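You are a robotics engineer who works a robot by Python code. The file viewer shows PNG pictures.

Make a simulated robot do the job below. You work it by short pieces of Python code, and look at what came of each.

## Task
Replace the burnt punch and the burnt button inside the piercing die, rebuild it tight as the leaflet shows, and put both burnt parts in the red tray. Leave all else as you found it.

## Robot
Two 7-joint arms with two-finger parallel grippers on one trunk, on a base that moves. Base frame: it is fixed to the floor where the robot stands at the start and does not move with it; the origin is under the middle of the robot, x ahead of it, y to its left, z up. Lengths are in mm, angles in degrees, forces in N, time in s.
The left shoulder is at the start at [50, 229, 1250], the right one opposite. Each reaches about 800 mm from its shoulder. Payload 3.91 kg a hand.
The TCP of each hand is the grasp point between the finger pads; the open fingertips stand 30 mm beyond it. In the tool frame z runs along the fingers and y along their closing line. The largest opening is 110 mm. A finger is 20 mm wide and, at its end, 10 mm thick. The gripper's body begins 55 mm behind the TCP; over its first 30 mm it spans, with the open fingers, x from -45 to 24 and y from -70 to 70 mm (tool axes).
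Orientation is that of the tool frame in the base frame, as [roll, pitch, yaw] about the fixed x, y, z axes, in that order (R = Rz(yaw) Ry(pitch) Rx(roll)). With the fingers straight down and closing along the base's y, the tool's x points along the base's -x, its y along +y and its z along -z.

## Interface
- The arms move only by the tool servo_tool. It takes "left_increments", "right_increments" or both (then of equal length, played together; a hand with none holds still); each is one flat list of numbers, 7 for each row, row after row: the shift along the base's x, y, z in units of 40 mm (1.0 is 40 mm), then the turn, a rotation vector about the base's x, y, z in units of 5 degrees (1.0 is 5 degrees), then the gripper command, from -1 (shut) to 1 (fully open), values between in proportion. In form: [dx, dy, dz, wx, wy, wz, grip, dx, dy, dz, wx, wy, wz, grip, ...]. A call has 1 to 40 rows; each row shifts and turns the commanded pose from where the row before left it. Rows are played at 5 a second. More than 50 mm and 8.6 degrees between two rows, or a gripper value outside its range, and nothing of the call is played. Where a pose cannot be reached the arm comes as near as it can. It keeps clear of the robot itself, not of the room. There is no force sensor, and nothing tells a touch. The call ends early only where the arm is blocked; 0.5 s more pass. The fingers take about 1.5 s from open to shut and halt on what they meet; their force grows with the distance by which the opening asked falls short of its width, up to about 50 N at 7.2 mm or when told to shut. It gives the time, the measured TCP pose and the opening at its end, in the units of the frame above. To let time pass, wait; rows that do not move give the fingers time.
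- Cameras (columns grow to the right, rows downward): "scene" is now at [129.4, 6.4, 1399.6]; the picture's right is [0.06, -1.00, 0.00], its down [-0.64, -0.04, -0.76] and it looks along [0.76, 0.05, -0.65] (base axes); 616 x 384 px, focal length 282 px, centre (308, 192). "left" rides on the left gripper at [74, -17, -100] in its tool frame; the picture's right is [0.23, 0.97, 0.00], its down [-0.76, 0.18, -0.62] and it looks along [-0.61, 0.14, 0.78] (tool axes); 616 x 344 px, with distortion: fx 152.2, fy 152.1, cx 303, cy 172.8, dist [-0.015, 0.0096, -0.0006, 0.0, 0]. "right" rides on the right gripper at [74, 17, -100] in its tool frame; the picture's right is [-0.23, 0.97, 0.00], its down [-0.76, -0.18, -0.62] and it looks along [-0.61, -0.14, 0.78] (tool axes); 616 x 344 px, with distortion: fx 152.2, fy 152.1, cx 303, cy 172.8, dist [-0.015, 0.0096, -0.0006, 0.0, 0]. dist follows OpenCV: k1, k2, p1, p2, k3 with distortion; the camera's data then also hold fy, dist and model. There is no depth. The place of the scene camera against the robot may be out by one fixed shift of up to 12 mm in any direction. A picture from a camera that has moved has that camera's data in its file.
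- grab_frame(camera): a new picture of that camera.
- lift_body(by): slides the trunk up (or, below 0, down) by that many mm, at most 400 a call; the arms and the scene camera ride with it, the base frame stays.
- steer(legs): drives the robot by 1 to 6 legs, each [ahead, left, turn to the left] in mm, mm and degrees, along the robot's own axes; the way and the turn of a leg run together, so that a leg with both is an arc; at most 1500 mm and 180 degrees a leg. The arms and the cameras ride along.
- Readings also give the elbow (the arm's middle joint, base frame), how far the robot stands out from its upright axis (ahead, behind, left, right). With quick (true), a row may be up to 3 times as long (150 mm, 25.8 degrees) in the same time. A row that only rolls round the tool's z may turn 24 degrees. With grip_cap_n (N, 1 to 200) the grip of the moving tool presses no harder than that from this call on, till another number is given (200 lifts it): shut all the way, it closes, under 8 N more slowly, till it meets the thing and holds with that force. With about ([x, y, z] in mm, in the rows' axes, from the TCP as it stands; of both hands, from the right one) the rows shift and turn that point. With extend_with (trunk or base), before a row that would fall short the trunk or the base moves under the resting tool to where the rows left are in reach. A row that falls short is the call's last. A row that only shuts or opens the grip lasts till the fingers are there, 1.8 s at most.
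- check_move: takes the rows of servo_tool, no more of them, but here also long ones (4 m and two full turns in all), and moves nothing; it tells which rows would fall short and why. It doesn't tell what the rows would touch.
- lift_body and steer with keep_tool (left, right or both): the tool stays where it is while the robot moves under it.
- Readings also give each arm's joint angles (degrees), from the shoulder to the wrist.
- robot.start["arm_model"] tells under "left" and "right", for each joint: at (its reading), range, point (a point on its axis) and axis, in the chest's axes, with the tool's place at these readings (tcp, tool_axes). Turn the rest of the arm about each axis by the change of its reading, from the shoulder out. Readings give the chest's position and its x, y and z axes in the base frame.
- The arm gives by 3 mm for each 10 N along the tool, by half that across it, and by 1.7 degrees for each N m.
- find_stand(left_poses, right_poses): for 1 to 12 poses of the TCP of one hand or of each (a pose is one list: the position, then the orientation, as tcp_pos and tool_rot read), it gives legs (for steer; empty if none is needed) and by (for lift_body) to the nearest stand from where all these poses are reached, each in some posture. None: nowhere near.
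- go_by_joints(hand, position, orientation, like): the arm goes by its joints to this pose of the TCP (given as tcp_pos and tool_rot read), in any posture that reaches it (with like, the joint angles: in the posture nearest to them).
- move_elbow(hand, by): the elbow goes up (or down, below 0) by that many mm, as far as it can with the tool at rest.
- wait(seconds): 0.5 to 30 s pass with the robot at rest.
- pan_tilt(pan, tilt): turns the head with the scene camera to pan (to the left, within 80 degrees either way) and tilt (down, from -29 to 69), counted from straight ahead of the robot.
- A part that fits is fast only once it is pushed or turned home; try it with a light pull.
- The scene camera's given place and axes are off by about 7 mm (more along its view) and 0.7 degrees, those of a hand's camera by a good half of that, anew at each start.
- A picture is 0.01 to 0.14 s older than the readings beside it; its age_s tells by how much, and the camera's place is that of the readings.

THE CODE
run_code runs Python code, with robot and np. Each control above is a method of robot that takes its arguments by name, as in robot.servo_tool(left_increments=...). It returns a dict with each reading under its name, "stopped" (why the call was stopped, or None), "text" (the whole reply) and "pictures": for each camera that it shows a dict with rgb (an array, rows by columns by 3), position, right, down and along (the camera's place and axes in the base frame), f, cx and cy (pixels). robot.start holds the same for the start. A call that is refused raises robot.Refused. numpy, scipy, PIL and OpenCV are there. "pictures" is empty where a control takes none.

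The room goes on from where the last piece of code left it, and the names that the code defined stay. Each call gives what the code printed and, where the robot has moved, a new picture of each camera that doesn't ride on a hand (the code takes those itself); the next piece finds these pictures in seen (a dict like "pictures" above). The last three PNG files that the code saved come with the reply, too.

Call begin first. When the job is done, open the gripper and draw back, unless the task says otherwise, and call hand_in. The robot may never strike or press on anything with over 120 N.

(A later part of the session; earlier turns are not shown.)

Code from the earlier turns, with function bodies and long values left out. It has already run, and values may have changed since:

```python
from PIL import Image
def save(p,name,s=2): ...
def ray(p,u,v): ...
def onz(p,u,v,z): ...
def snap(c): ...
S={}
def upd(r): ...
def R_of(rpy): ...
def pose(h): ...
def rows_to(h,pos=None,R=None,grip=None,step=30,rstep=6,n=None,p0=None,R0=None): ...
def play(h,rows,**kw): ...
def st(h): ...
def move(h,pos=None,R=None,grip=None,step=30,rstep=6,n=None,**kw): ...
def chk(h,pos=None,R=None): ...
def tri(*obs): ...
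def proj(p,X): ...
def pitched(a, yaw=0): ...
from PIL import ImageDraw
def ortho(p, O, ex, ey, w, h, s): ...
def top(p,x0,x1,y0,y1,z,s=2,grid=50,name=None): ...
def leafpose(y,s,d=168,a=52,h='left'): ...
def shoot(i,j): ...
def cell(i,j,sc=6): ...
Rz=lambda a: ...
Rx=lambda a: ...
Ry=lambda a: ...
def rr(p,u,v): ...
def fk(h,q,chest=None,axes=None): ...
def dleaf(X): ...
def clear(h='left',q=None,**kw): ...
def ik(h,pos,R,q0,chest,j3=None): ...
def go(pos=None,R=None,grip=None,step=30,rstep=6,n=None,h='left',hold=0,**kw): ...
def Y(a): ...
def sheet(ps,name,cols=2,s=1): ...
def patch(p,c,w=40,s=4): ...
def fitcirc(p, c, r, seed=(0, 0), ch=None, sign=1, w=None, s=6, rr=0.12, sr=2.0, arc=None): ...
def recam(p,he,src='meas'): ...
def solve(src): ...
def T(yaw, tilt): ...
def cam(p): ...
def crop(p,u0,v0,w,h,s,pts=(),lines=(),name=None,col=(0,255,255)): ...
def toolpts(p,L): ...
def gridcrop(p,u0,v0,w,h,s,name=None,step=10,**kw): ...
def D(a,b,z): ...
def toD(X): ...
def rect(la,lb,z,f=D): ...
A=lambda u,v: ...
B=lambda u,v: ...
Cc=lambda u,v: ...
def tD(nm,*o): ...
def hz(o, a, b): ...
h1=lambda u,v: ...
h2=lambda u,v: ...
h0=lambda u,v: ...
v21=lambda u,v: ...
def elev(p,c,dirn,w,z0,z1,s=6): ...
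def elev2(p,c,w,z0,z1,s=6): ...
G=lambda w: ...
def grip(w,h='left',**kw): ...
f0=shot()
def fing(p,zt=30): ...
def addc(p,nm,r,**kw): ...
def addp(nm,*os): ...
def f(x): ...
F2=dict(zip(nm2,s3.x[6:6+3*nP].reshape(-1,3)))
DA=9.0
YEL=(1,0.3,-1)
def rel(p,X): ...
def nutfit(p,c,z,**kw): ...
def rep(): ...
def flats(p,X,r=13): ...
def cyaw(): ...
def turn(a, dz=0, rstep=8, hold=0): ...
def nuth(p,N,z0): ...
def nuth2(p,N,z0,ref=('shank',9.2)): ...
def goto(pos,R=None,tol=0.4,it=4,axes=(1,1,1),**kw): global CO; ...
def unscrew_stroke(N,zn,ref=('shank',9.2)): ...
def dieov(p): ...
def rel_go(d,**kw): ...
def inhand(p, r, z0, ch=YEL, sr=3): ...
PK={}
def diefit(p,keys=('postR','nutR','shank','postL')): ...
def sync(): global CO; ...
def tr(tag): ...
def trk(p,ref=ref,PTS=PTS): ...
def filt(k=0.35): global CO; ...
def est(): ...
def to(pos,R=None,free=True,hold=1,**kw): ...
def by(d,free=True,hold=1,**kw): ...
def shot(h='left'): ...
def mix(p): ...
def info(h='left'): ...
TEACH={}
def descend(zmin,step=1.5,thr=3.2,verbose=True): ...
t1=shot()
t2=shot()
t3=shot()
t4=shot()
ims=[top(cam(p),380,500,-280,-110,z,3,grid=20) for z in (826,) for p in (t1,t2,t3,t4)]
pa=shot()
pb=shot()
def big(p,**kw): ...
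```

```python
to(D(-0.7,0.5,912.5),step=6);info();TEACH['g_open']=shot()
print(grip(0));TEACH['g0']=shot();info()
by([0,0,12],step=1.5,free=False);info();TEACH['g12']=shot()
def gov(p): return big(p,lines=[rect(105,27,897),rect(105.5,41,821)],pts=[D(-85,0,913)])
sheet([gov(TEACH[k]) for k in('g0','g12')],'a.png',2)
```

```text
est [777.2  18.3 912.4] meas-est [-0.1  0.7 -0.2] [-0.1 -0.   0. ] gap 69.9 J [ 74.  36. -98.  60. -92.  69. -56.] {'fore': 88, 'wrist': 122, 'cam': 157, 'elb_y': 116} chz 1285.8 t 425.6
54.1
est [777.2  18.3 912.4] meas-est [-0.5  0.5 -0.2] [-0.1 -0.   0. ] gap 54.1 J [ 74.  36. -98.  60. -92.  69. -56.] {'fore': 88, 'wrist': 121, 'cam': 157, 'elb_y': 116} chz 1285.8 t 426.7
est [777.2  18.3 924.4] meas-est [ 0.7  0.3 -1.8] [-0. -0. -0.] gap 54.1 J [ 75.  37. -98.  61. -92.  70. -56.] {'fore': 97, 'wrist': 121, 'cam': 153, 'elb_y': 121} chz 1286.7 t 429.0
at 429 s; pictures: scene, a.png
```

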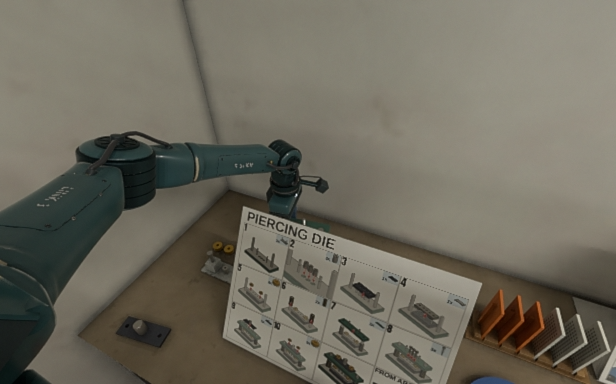

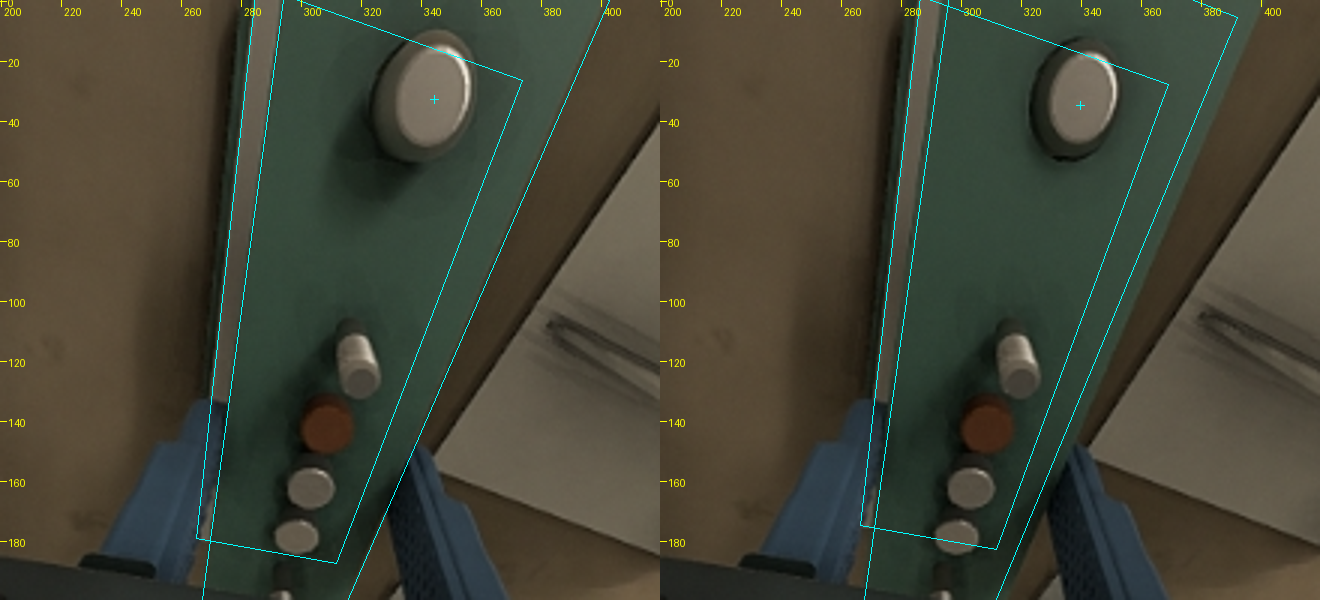

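```python
by([0,0,16],step=2,free=False);info();TEACH['g28']=shot()
by([0,0,10],step=2,free=False);info();TEACH['g38']=shot()
by([0,0,50],step=6,free=True);info();TEACH['g88']=shot()
sheet([gov(TEACH[k]) for k in('g28','g38','g88')],'a.png',2)
```

```text
est [777.2  18.3 940.4] meas-est [ 0.4  0.9 -2.7] [-0.   0.1 -0. ] gap 54.1 J [ 77.  38. -98.  63. -92.  71. -55.] {'fore': 110, 'wrist': 122, 'cam': 151, 'elb_y': 125} chz 1286.7 t 430.9
est [777.2  18.3 950.4] meas-est [ 0.  -0.4 -1.5] [ 0.  -0.   0.1] gap 54.1 J [ 78.  39. -98.  65. -92.  72. -54.] {'fore': 119, 'wrist': 121, 'cam': 150, 'elb_y': 128} chz 1286.7 t 433.0
est [ 777.1   18.6 1000.2] meas-est [-0.2  0.5 -0.4] [ 0.  -0.   0.1] gap 54.1 J [ 83.  41. -97.  69. -91.  78. -53.] {'fore': 158, 'wrist': 124, 'cam': 156, 'elb_y': 139} chz 1286.7 t 435.3
at 435 s; pictures: scene, a.png
```

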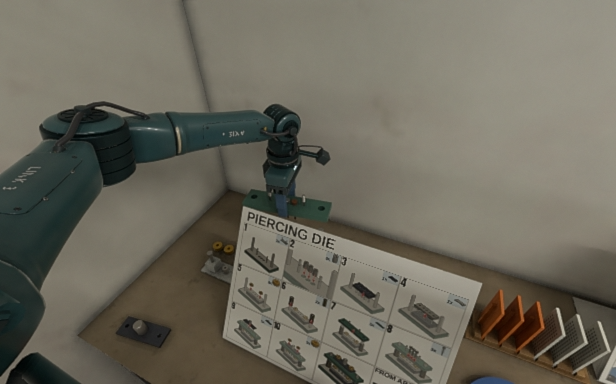

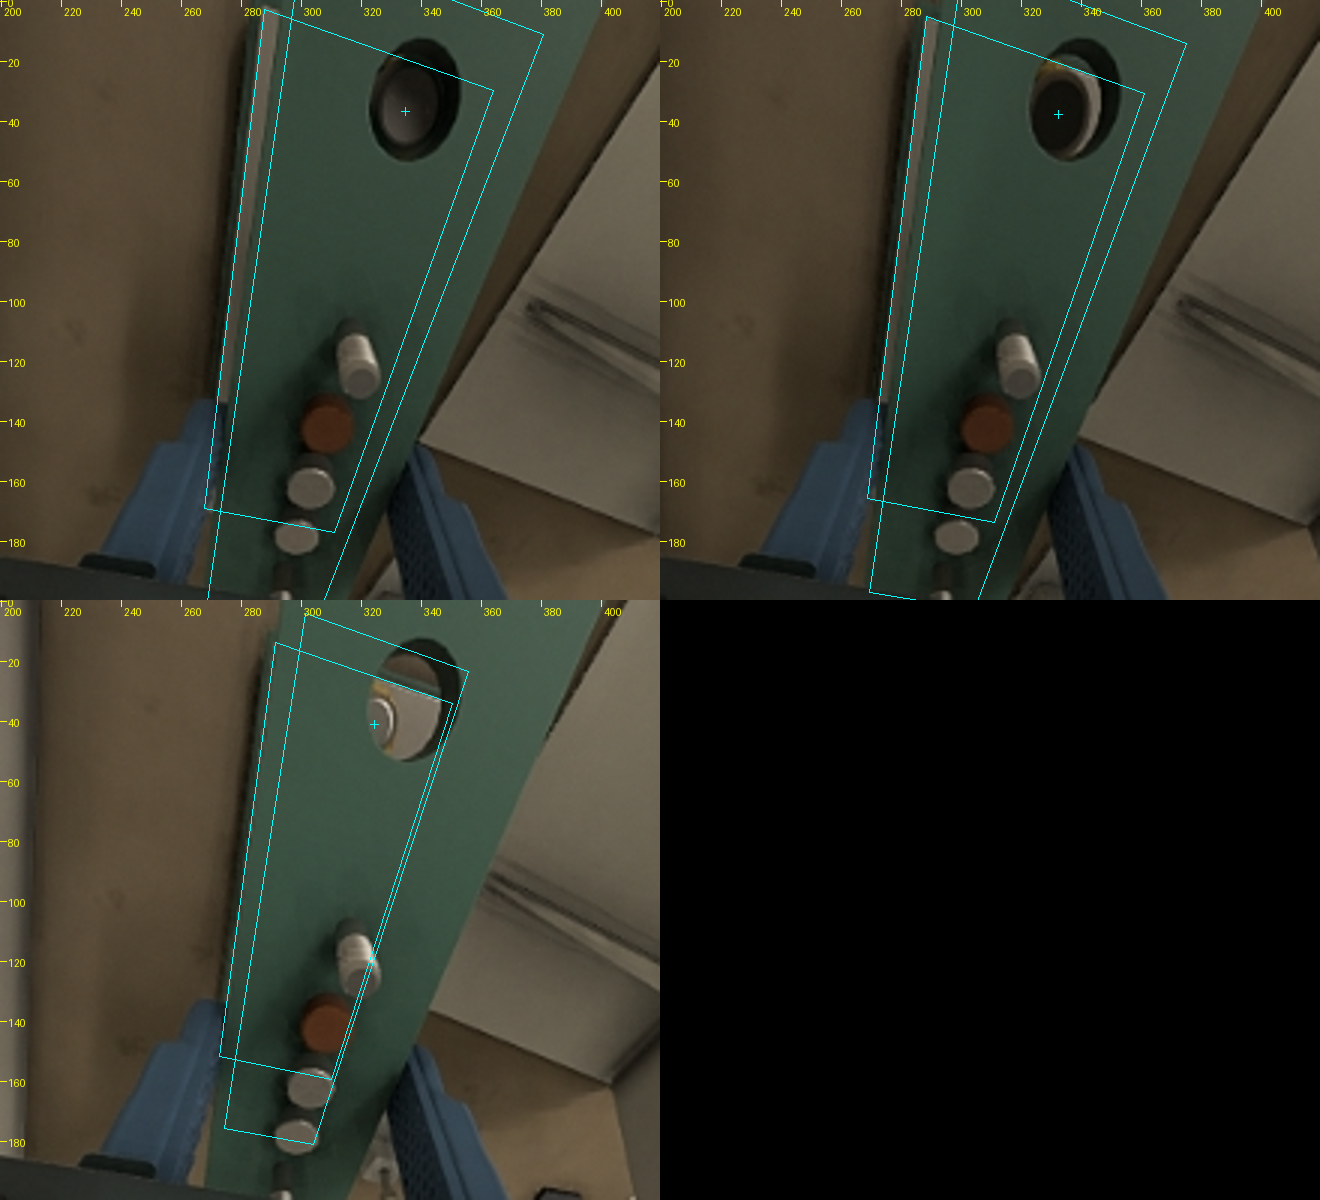

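```python
to([750,185,1010],step=15);to([520,185,1010],Y(90),step=15);info()
to([480,60,1060],step=15);info()
robot.pan_tilt(pan=35,tilt=48);ps_=snap('scene');save(ps_,'a.png',2)
pr=snap('right');save(pr,'b.png',2)
```

```text
est [ 519.8  185.3 1010.3] meas-est [-0.4  0.5  0.5] [-0.2 -0.   0. ] gap 54.1 J [ 79.  98. -96. 116. -96.  74. -71.] {'fore': 240, 'wrist': 190, 'cam': 143, 'elb_y': 260} chz 1282.0 t 441.9
est [ 480.    59.9 1060.2] meas-est [-0.1 -0.1  0.3] [-0.2 -0.   0.1] gap 54.1 J [ 80.  95. -88. 140. -96.  84. -44.] {'fore': 260, 'wrist': 192, 'cam': 188, 'elb_y': 260} chz 1282.0 t 445.1
at 446 s; pictures: scene, a.png, b.png
```

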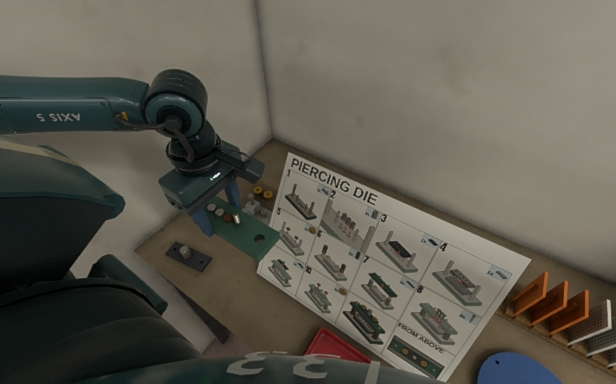

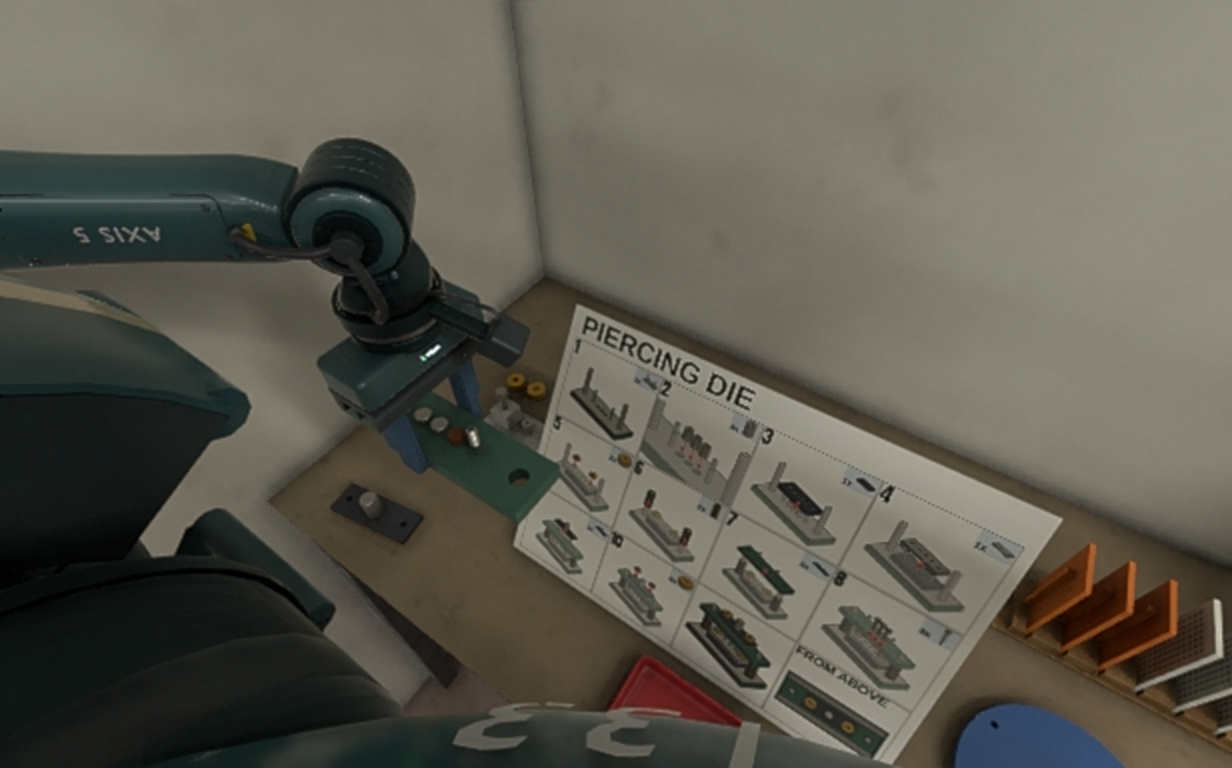

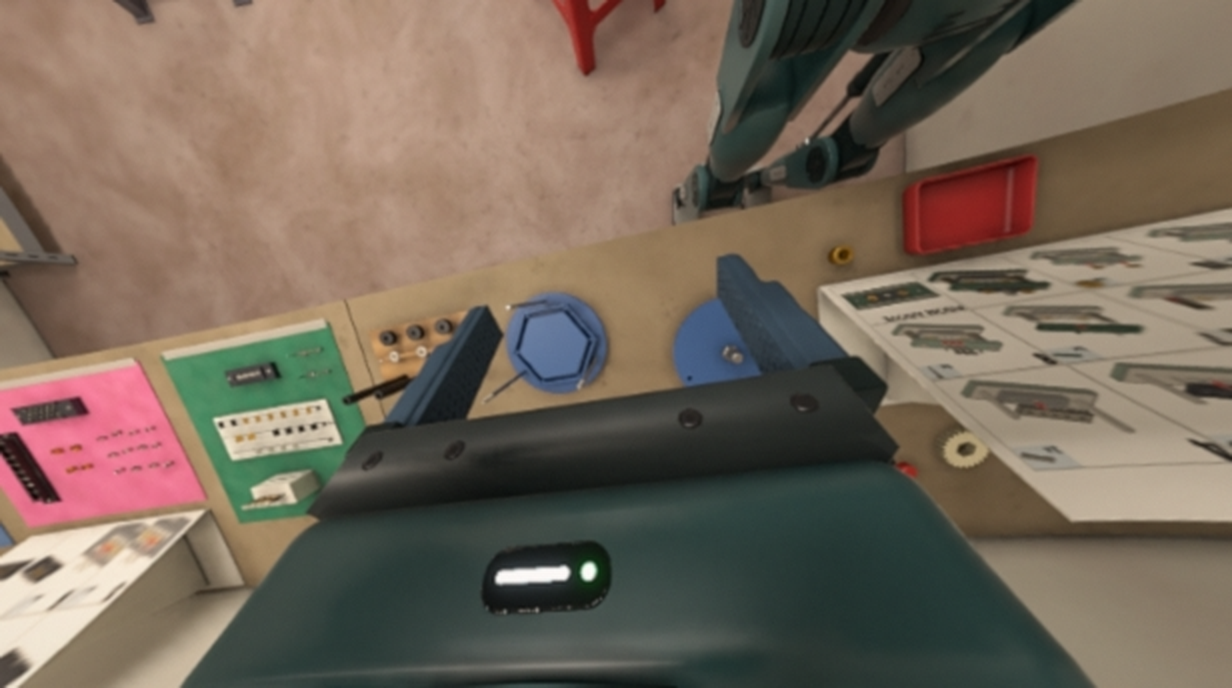

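```python
to([465,20,940],step=15);info();to([445,-205,915],step=15);info()
to([440.5,-205.5,880],step=8);info();pa=shot()
to([440.5,-205.5,864],step=2);info();pb=shot()
TR=lambda z:[[396,-146,z],[485,-146,z],[485,-265,z],[396,-265,z],[396,-146,z]]
sheet([big(p,lines=[TR(826)]) for p in (pa,pb)],'a.png',2)
```

```text
est [464.8  20.2 939.4] meas-est [-0.4  0.4 -1.1] [-0.2  0.1  0.1] gap 54.1 J [  63.   82. -100.  137. -122.   68.  -29.] {'fore': 200, 'wrist': 143, 'cam': 139, 'elb_y': 254} chz 1282.0 t 448.6
est [ 444.5 -205.   914.7] meas-est [-0.9  0.  -0.5] [-0.1 -0.   0.1] gap 54.1 J [  59.   30. -102.  130. -129.   87.   14.] {'fore': 176, 'wrist': 149, 'cam': 145, 'elb_y': 89} chz 1280.0 t 452.3
est [ 441.1 -205.7  879.8] meas-est [ 1.1 -0.4 -0.3] [-0.2 -0.   0. ] gap 54.1 J [  55.   30. -105.  126. -134.   84.   12.] {'fore': 175, 'wrist': 134, 'cam': 130, 'elb_y': 87} chz 1280.0 t 453.6
est [ 440.4 -205.5  863.9] meas-est [-0.1  0.  -0.1] [-0.2  0.1  0.1] gap 54.1 J [  54.   30. -106.  123. -135.   82.   12.] {'fore': 174, 'wrist': 126, 'cam': 122, 'elb_y': 86} chz 1279.9 t 455.5
at 456 s; pictures: scene, a.png
```

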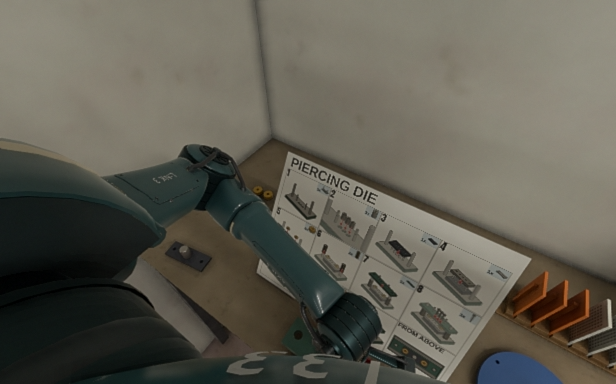

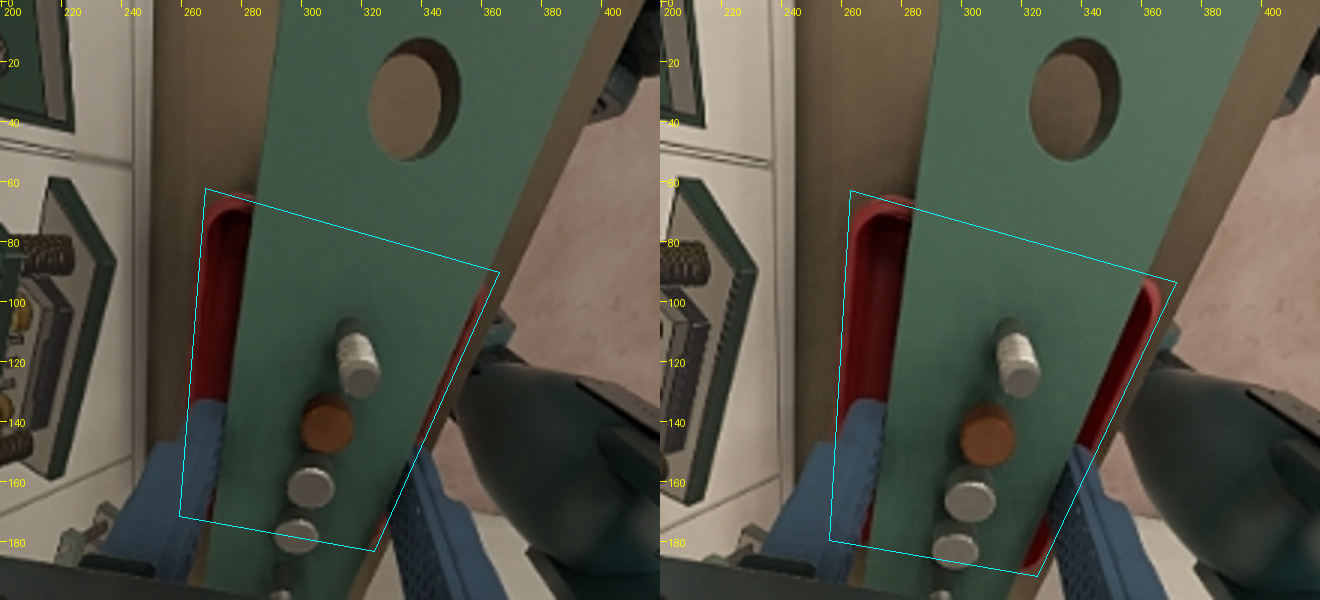

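```python
print(descend(851))
pa=shot()
```

```text
[(862.4, 863.3), (860.9, 862.9), (859.4, 861.0), (857.9, 859.5), (856.4, 857.1), (854.9, 857.4), (853.4, 857.4)]
(np.float64(857.4), np.float64(4.0))
at 460 s; pictures: scene
```

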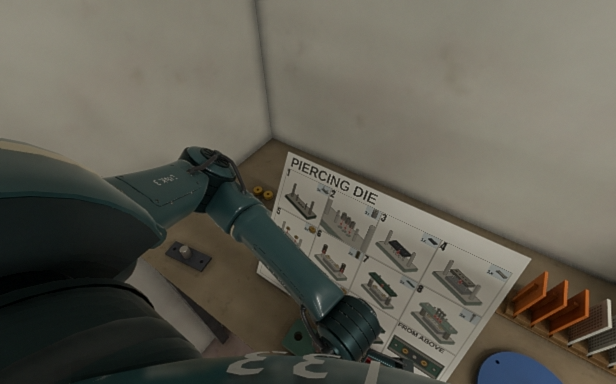

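```python
by([0,0,2.5],free=False);print(grip(63));PK['green']=est().copy();TEACH['gP']=shot();info()
by([0,0,20],step=4);by([0,0,50],step=15);pb=shot();TEACH['gP70']=pb
sheet([big(p,lines=[TR(826)]) for p in (TEACH['gP'],pb)],'a.png',2)
```

```text
62.7
est [ 440.4 -205.5  855.9] meas-est [-0.2 -0.7 -0.2] [-0.1 -0.   0. ] gap 62.7 J [  53.   30. -107.  122. -136.   81.   11.] {'fore': 175, 'wrist': 123, 'cam': 119, 'elb_y': 86} chz 1280.4 t 461.3
at 464 s; pictures: scene, a.png
```

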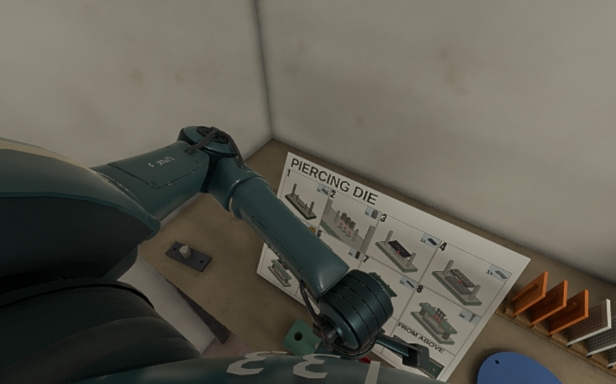

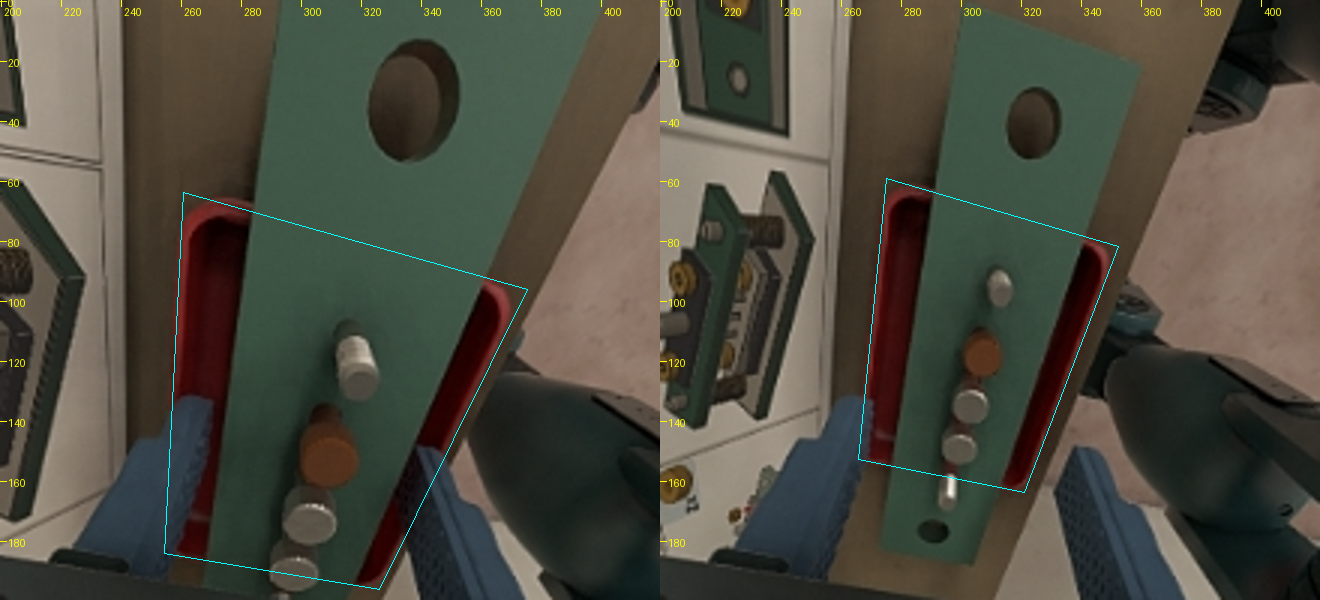

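```python
to([450,-80,935]);to([470,100,945]);to([560,185,970],Y(99));to([740,185,990]);grip(38)
to(D(0,0,990));to(D(0,0,950));info();L1=shot()
turn(189);to(D(0,10,960));L2=shot();turn(279);to(D(0,0,950));L3=shot()
sheet([big(L1,pts=[D(a,0,863) for a in(-42,42)]),big(L2,pts=[D(a,0,863) for a in(-42,42)]),big(L3,pts=[D(a,0,863) for a in(-42,42)])],'a.png',2)
p=f0;g=p['gap']/2
Ls=[toolpts(p,[[10,g+t,z],[10,g+t,z-10]]) for t in (15,20) for z in (0,-20,-40)]
crop(cam(p),270,130,80,75,10,lines=Ls,name='b.png')
```

```text
est [776.8  18.7 949.5] meas-est [ 0.4  0.1 -1. ] [-0.2 -0.   0. ] gap 38.0 J [ 77.  40. -94.  65. -94.  74. -54.] {'fore': 115, 'wrist': 121, 'cam': 149, 'elb_y': 130} chz 1279.9 t 474.1
at 481 s; pictures: scene, a.png, b.png
```

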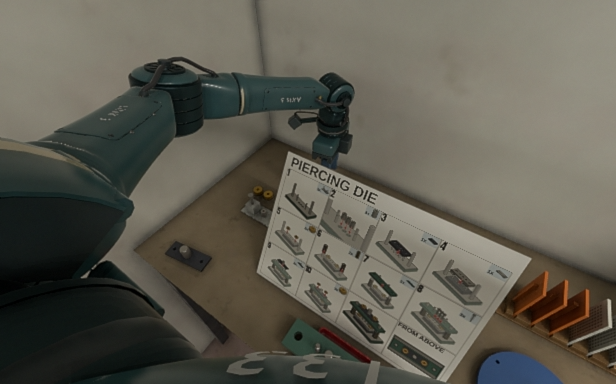

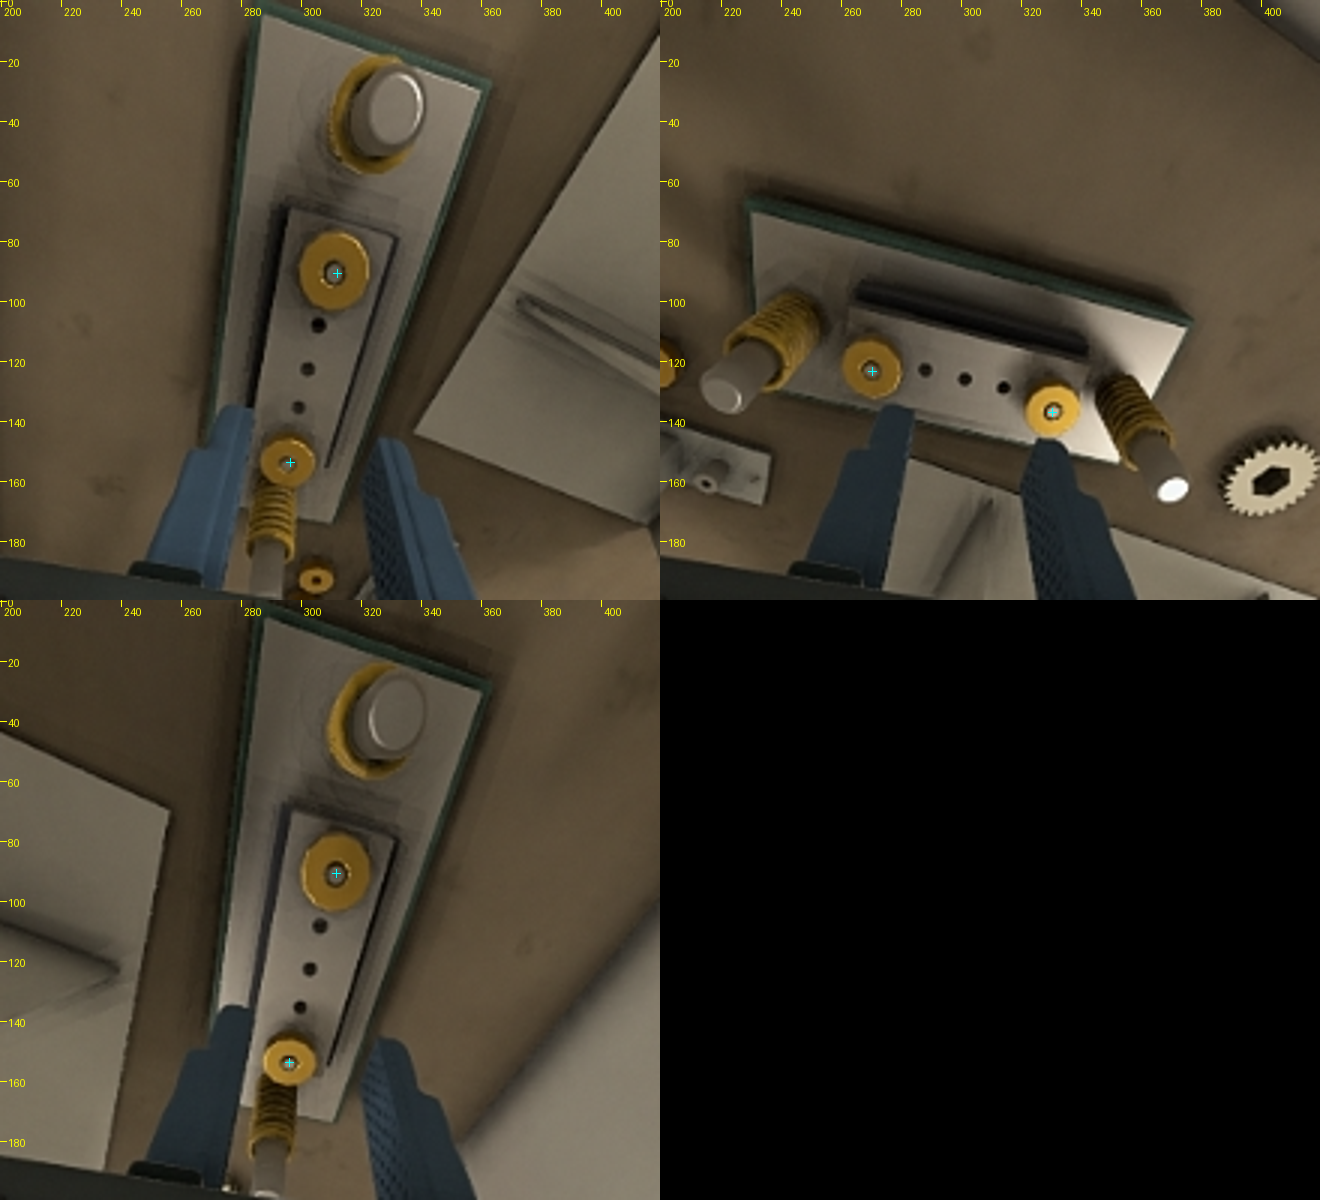

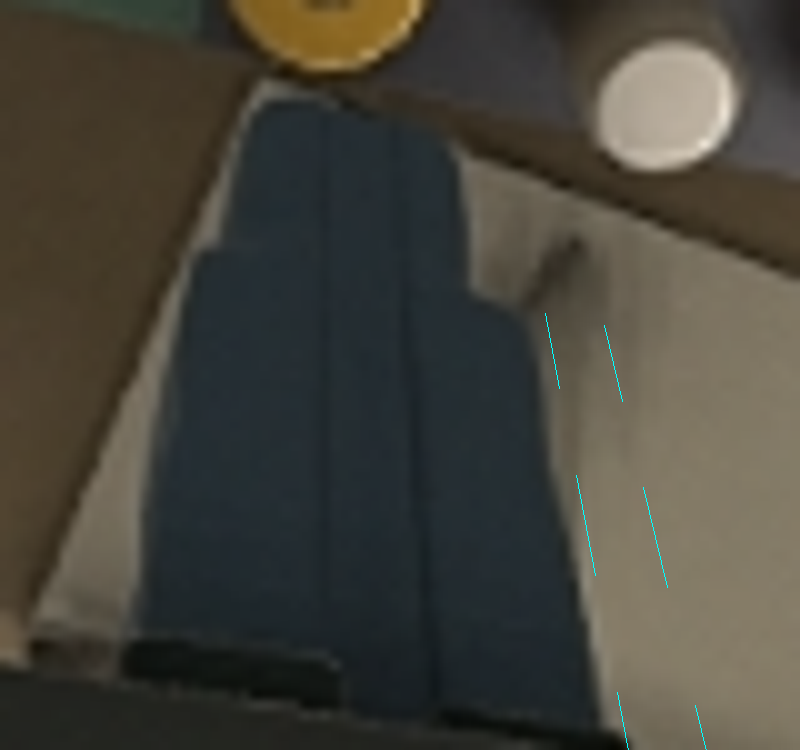

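```python
def multi(ps,c,r,**kw):
    obs=[];rs=[]
    for p in ps:
        cc=cam(p);X,R,q=fitcirc(cc,c,r,**kw);u,v=proj(cc,X)[0];obs.append((cc,u,v));rs.append((round(float(R),1),round(float(q),1)))
    X,e=tri(*obs);return X,toD(X),e,rs
LS=[L1,L2,L3]
for a in (-42,42): print(multi(LS,D(a,0,863),13,ch=YEL))
for a in (-19,0,19): print(multi(LS,D(a,0,849),3,sign=-1,rr=.3))
def dtop(p,z,la=125,lb=50,s=5,a0=0):
    t=np.radians(DA);ea=np.array([-np.sin(t),np.cos(t),0]);eb=np.array([np.cos(t),np.sin(t),0])
    im=Image.fromarray(ortho(cam(p),D(a0+la,lb,z),-ea,-eb,2*la,2*lb,s));d=ImageDraw.Draw(im)
    for a in range(-120,121,10):
        u=(a0+la-a)*s;d.line([u,0,u,7],fill=(255,255,0));d.text((u+2,7),str(a),fill=(255,255,0))
        for b in range(-40,41,10): d.point([(u,(lb-b)*s),(u+1,(lb-b)*s)],fill=(0,255,255))
    return im
sheet([dtop(p,849,110,35,6) for p in LS],'a.png',1)
```

```text
(array([783.6, -22.9, 862.9]), array([-4.210e+01,  4.000e-01,  8.629e+02]), [0.5, 0.3, 0.7], [(12.8, 5.8), (12.3, 6.1), (12.7, 5.7)])
(array([770.5,  60.2, 863.3]), array([4.200e+01, 5.000e-01, 8.633e+02]), [0.7, 0.2, 0.9], [(13.0, 4.6), (12.8, 5.0), (12.7, 5.6)])
(array([780. ,  -0. , 849.2]), array([-1.890e+01,  4.000e-01,  8.492e+02]), [0.5, 0.3, 0.8], [(3.2, 6.3), (3.1, 7.3), (3.1, 6.8)])
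(array([777.2,  18.9, 849.8]), array([2.000e-01, 6.000e-01, 8.498e+02]), [0.5, 0.2, 0.8], [(3.2, 6.1), (3.1, 7.3), (3.1, 7.2)])
(array([774.1,  37.7, 849.6]), array([1.930e+01, 5.000e-01, 8.496e+02]), [0.6, 0.2, 0.8], [(3.2, 5.3), (3.2, 6.2), (3.2, 6.5)])
at 481 s; pictures: a.png
```

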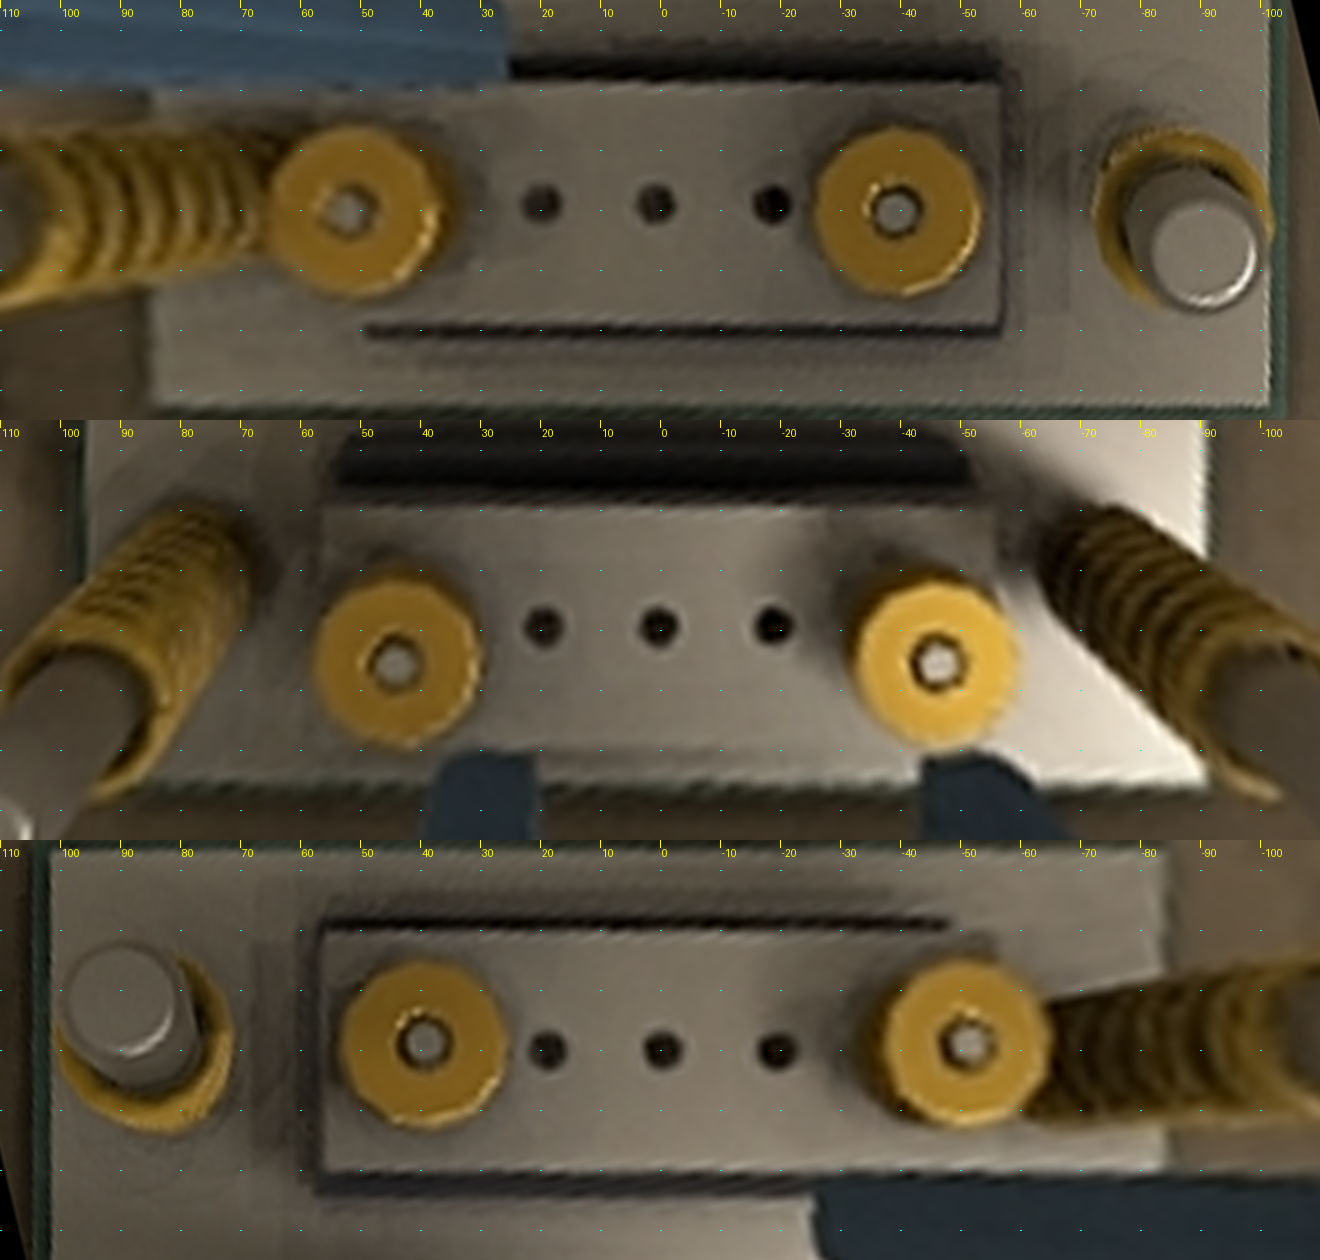

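```python
DC=np.array([777.1,18.7,0])
F2['hL']=D(19,0,849.5);F2['hC']=D(0,0,849.5);F2['hR']=D(-19,0,849.5);F2['postR']=D(-85,0,913);F2['postL']=D(85,0,913)
BL_=D(42,0,863);BR_=D(-42,0,863)
def nutxy(p,N,z):
    X,R,q=fitcirc(cam(p),[N[0],N[1],z],13.0,ch=YEL,sr=3);return X,q
def nuth3(p,N,z0,ref):
    c=cam(p)
    if ref[0]=='h': Xs,Rs,qs=fitcirc(c,F2[ref],3.1,sign=-1,rr=.2)
    else: Xs,Rs,qs=fitcirc(c,F2[ref],6.3)
    off=Xs-F2[ref];c=dict(c);c['position']=c['position']-off
    X,R,q=fitcirc(c,[N[0],N[1],z0],13.0,ch=YEL,sr=4)
    o=c['position'];d=X-o;t=((N-o)[:2]@d[:2])/(d[:2]@d[:2]);P_=o+t*d
    return float(round(P_[2],1)),float(round(np.linalg.norm((P_-N)[:2]),1)),off[:2].round(1)
def centre_on_nut(N,zn,dz=20.5):
    p=shot();X,q=nutxy(p,N,zn);d=X-est();d[2]=zn+dz-est()[2]
    if q<4 or np.abs(d[:2]).max()>3.5: print('odd fit',q,d);d[:2]=0
    by(d);return d.round(1)
print(grip(34))
to(D(42,0,950));turn(60,rstep=16);to(D(42,0,905),step=10);info()
p=shot();X,q=nutxy(p,BL_,863);print((X-est()).round(1),q,flats(p,X))
by((X-est())*[1,1,0]);to([*est()[:2],884],step=5);info()
print(centre_on_nut(BL_,863));p=shot();print(nuth3(p,BL_,863,'hC'))
sheet([big(p,lines=fing(p),pts=[BL_])],'a.png',1,1.5)
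```

```text
33.7
est [770.3  60.4 905. ] meas-est [-0.4  0.4  0. ] [-0.1 -0.3  0.4] gap 33.7 J [  73.   41.  -96.   60.  -93.   68. -100.] {'fore': 85, 'wrist': 114, 'cam': 106, 'elb_y': 137} chz 1280.0 t 487.1
[ -0.2  -0.1 -42. ] 4.961840050772263 (np.float64(27.736438821662937), {6: np.float64(0.04), 8: np.float64(0.03), 10: np.float64(0.04), 12: np.float64(0.14), 16: np.float64(0.04)})
est [770.4  60.3 884.4] meas-est [ 0.6 -0.2  0.7] [-0.1 -0.3  0.3] gap 33.7 J [  71.   39.  -96.   56.  -93.   66. -101.] {'fore': 70, 'wrist': 114, 'cam': 116, 'elb_y': 129} chz 1280.0 t 488.9
[-0.4 -0.5 -0.9]
(862.9, 0.1, array([-0.2, -0.1]))
at 489 s; pictures: scene, a.png
```

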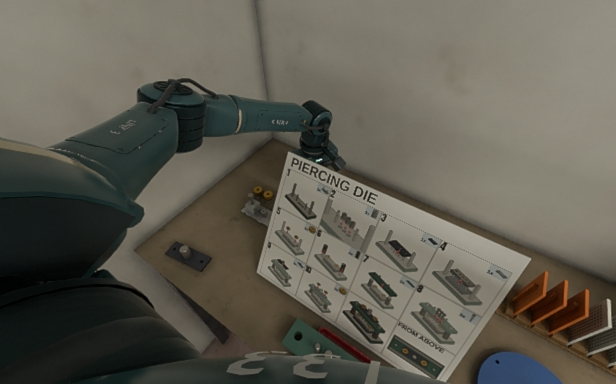

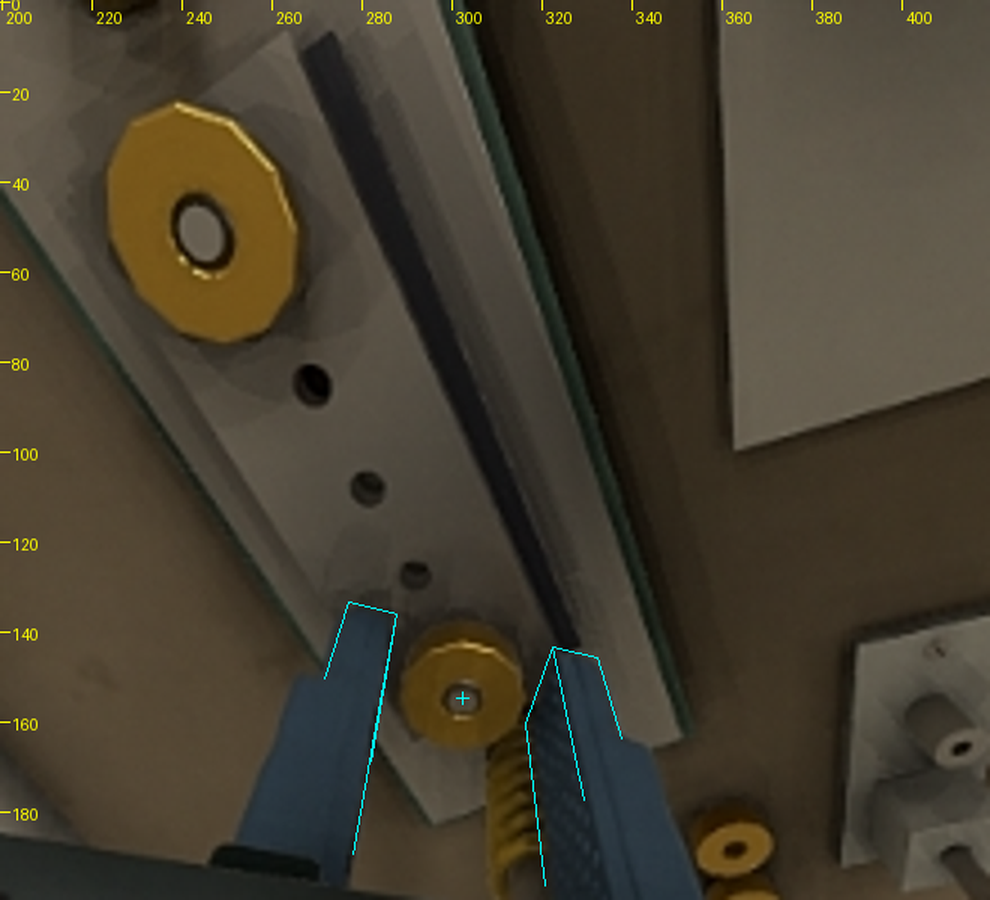

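```python
print(grip(0));turn(189,dz=0.5,rstep=8,hold=1);info();pa=shot()
turn(300,dz=0.5,rstep=10,hold=1);info();print(grip(32));by([0,0,2])
turn(189,rstep=12,hold=1);info();pb=shot();turn(60,rstep=12,hold=1);filt();pc=shot();print(nuth3(pc,BL_,864,'hC'))
sheet([gridcrop(cam(p),210,90,180,110,6,step=20) for p in (pa,pb)],'a.png',1)
```

```text
24.8
est [769.8  59.4 884.1] meas-est [ 1.2 -0.1 -0.2] [ 0.4 -0.3  0.4] gap 24.7 J [ 69.  39. -92.  56. -96.  68.  28.] {'fore': 68, 'wrist': 115, 'cam': 203, 'elb_y': 130} chz 1279.4 t 493.8
est [769.8  59.4 884.6] meas-est [-0.   1.7 -0.8] [0.3 0.2 0.4] gap 24.7 J [ 68.  39. -91.  56. -97.  69. 139.] {'fore': 67, 'wrist': 114, 'cam': 112, 'elb_y': 128} chz 1280.4 t 496.5
31.7
est [769.6  59.4 886.6] meas-est [-0.1 -0.1 -0.2] [0.2 0.  0.1] gap 31.7 J [ 70.  39. -94.  56. -95.  68.  28.] {'fore': 70, 'wrist': 114, 'cam': 200, 'elb_y': 127} chz 1283.1 t 500.0
(864.5, 0.1, array([-0.5,  0. ]))
at 502 s; pictures: scene, a.png
```

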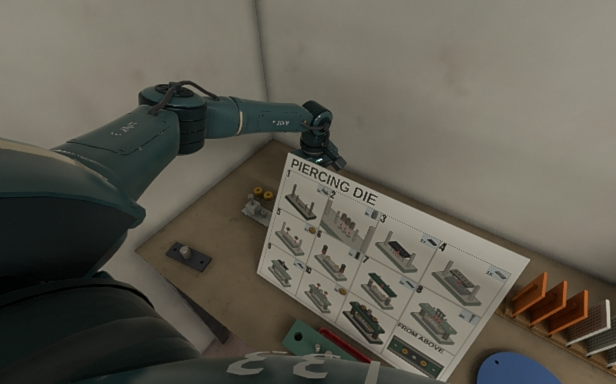

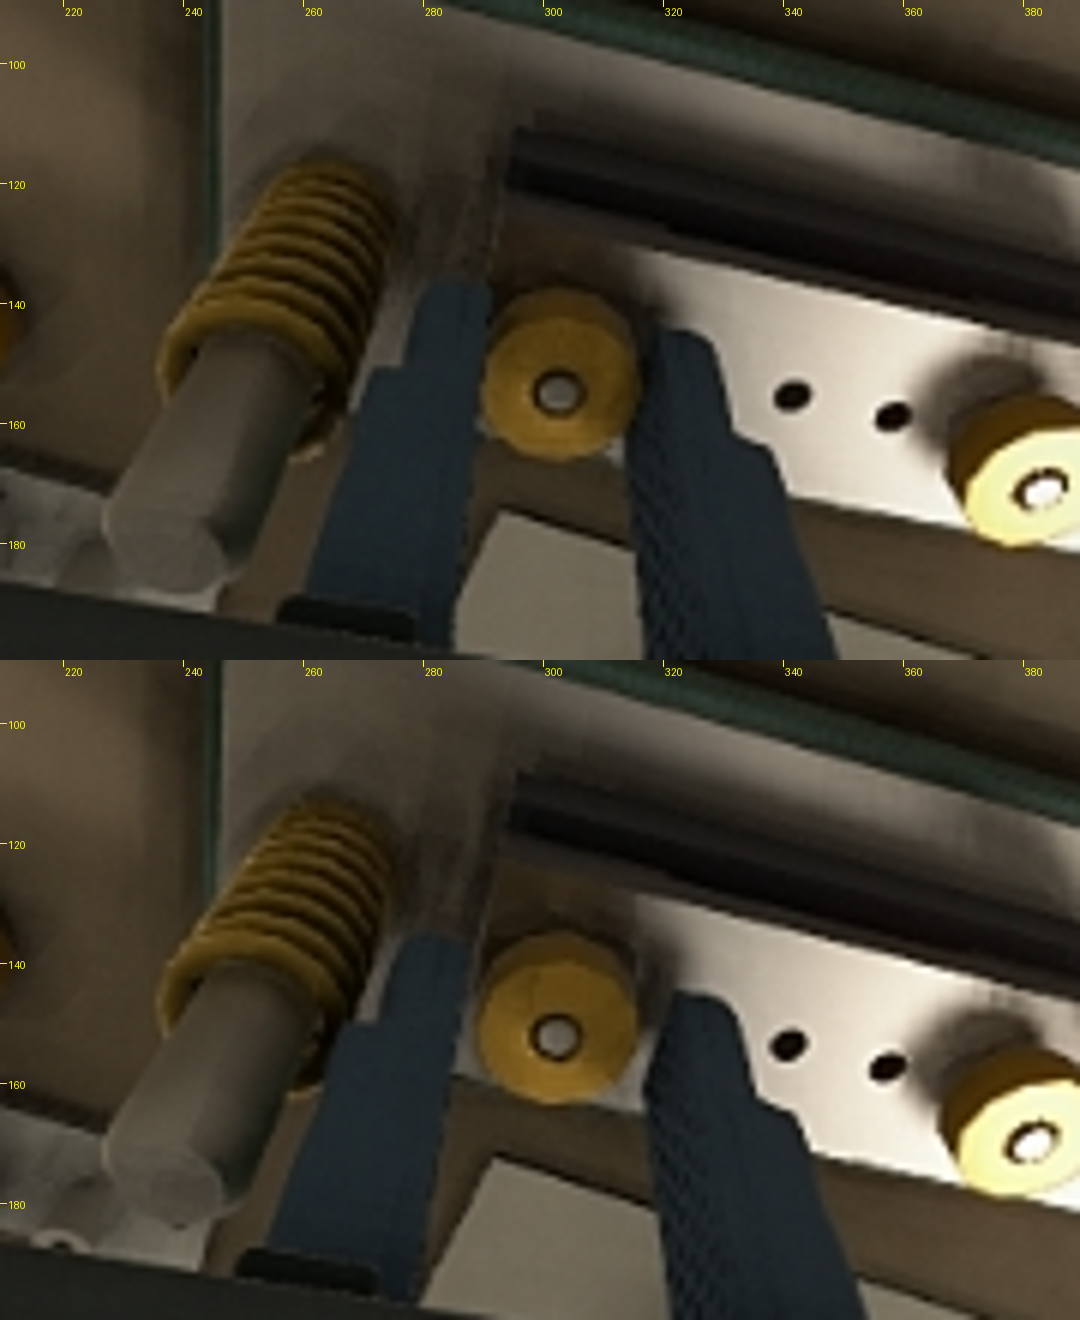

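```python
def un_stroke(N,zn,ref,op=32):
    d=centre_on_nut(N,zn)
    g_=grip(0);turn(300,dz=1.0,rstep=12,hold=1);g2=S['left_finger_gap']
    grip(op);by([0,0,1.5]);turn(60,rstep=14,hold=1);filt()
    p=shot();m=nuth3(p,N,zn+1,ref);print(d,g_,g2,m,S['chest position'][2],S['t'])
    return p
zn=864.2;ps=[]
for k in range(6):
    ps.append(un_stroke(BL_,zn,'hC'));zn=min(zn+1,868.7)
sheet([gridcrop(cam(p),265,115,80,70,5,pts=[BL_],step=20) for p in ps],'a.png',3)
```

```text
[ 0.3  1.2 -1.6] 23.8 23.0 (864.8, 0.7, array([-0.9, -1. ])) 1283.4 513.4
[ 0.4 -1.2 -1.8] 24.7 24.7 (865.4, 0.3, array([-0.2, -0.3])) 1282.0 523.9
[-0.2  0.3 -2.7] 24.5 24.5 (867.0, 0.9, array([-1.3, -0.1])) 1280.9 534.5
[-0.7 -0.1 -2.1] 23.0 23.0 (866.6, 0.4, array([-0.6, -0.5])) 1283.9 545.5
[ 0.4 -0.8 -1.6] 24.4 24.4 (867.0, 0.4, array([-0.8, -0. ])) 1280.4 556.5
[-0.2 -0.  -3.2] 24.1 24.1 (867.1, 0.3, array([-1. , -0.5])) 1282.0 567.3
at 567 s; pictures: scene, a.png
```

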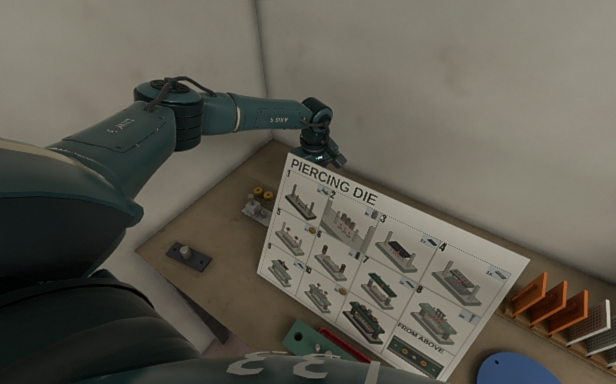

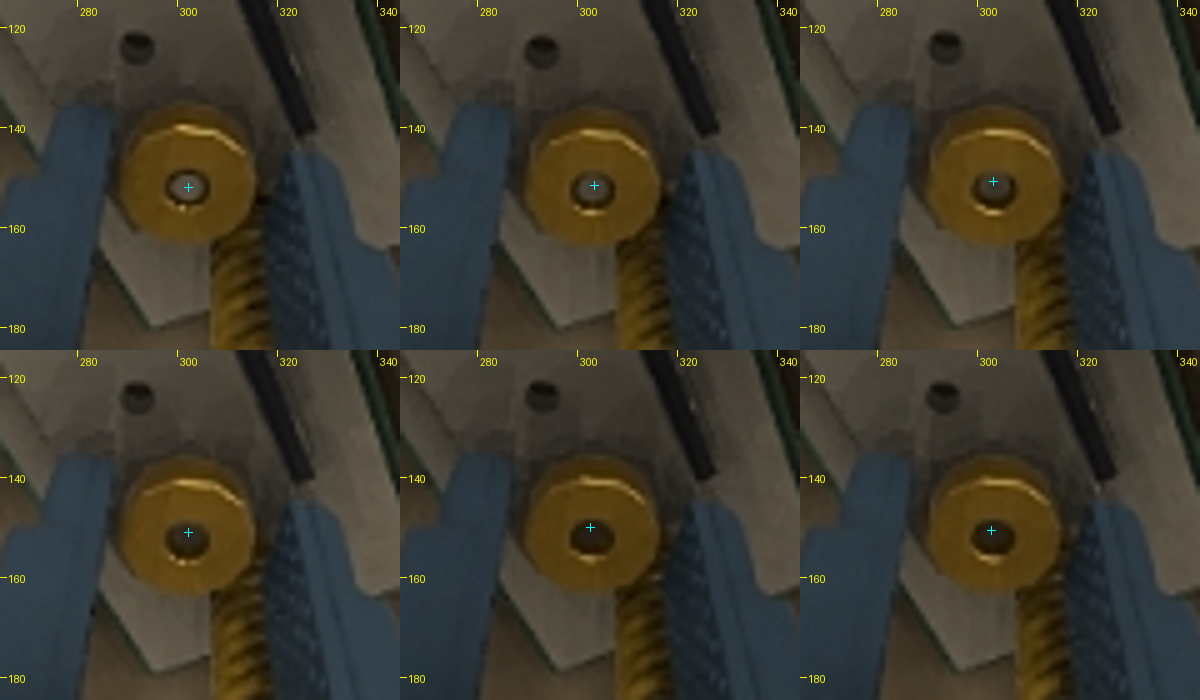

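```python
print(centre_on_nut(BL_,868));print(grip(0))
turn(279,dz=1,rstep=12,hold=1);pa=shot()
by([0,0,6],step=1.5,free=False);pb=shot();info()
def lov(p): return gridcrop(cam(p),225,50,160,140,4,pts=[F2[k] for k in('hL','hC','hR','postL','postR')]+[BL_,BR_],lines=[rect(56,20,849.5),rect(105.5,41,821)],step=20)
sheet([lov(pa),lov(pb)],'a.png',2)
```

```text
[-0.3  0.8 -4.3]
23.1
est [769.7  59.  895.4] meas-est [-0.3  1.4  2. ] [0.2 0.2 0.8] gap 23.1 J [ 70.  40. -93.  58. -95.  69. 119.] {'fore': 76, 'wrist': 115, 'cam': 131, 'elb_y': 132} chz 1280.8 t 573.6
at 574 s; pictures: scene, a.png
```

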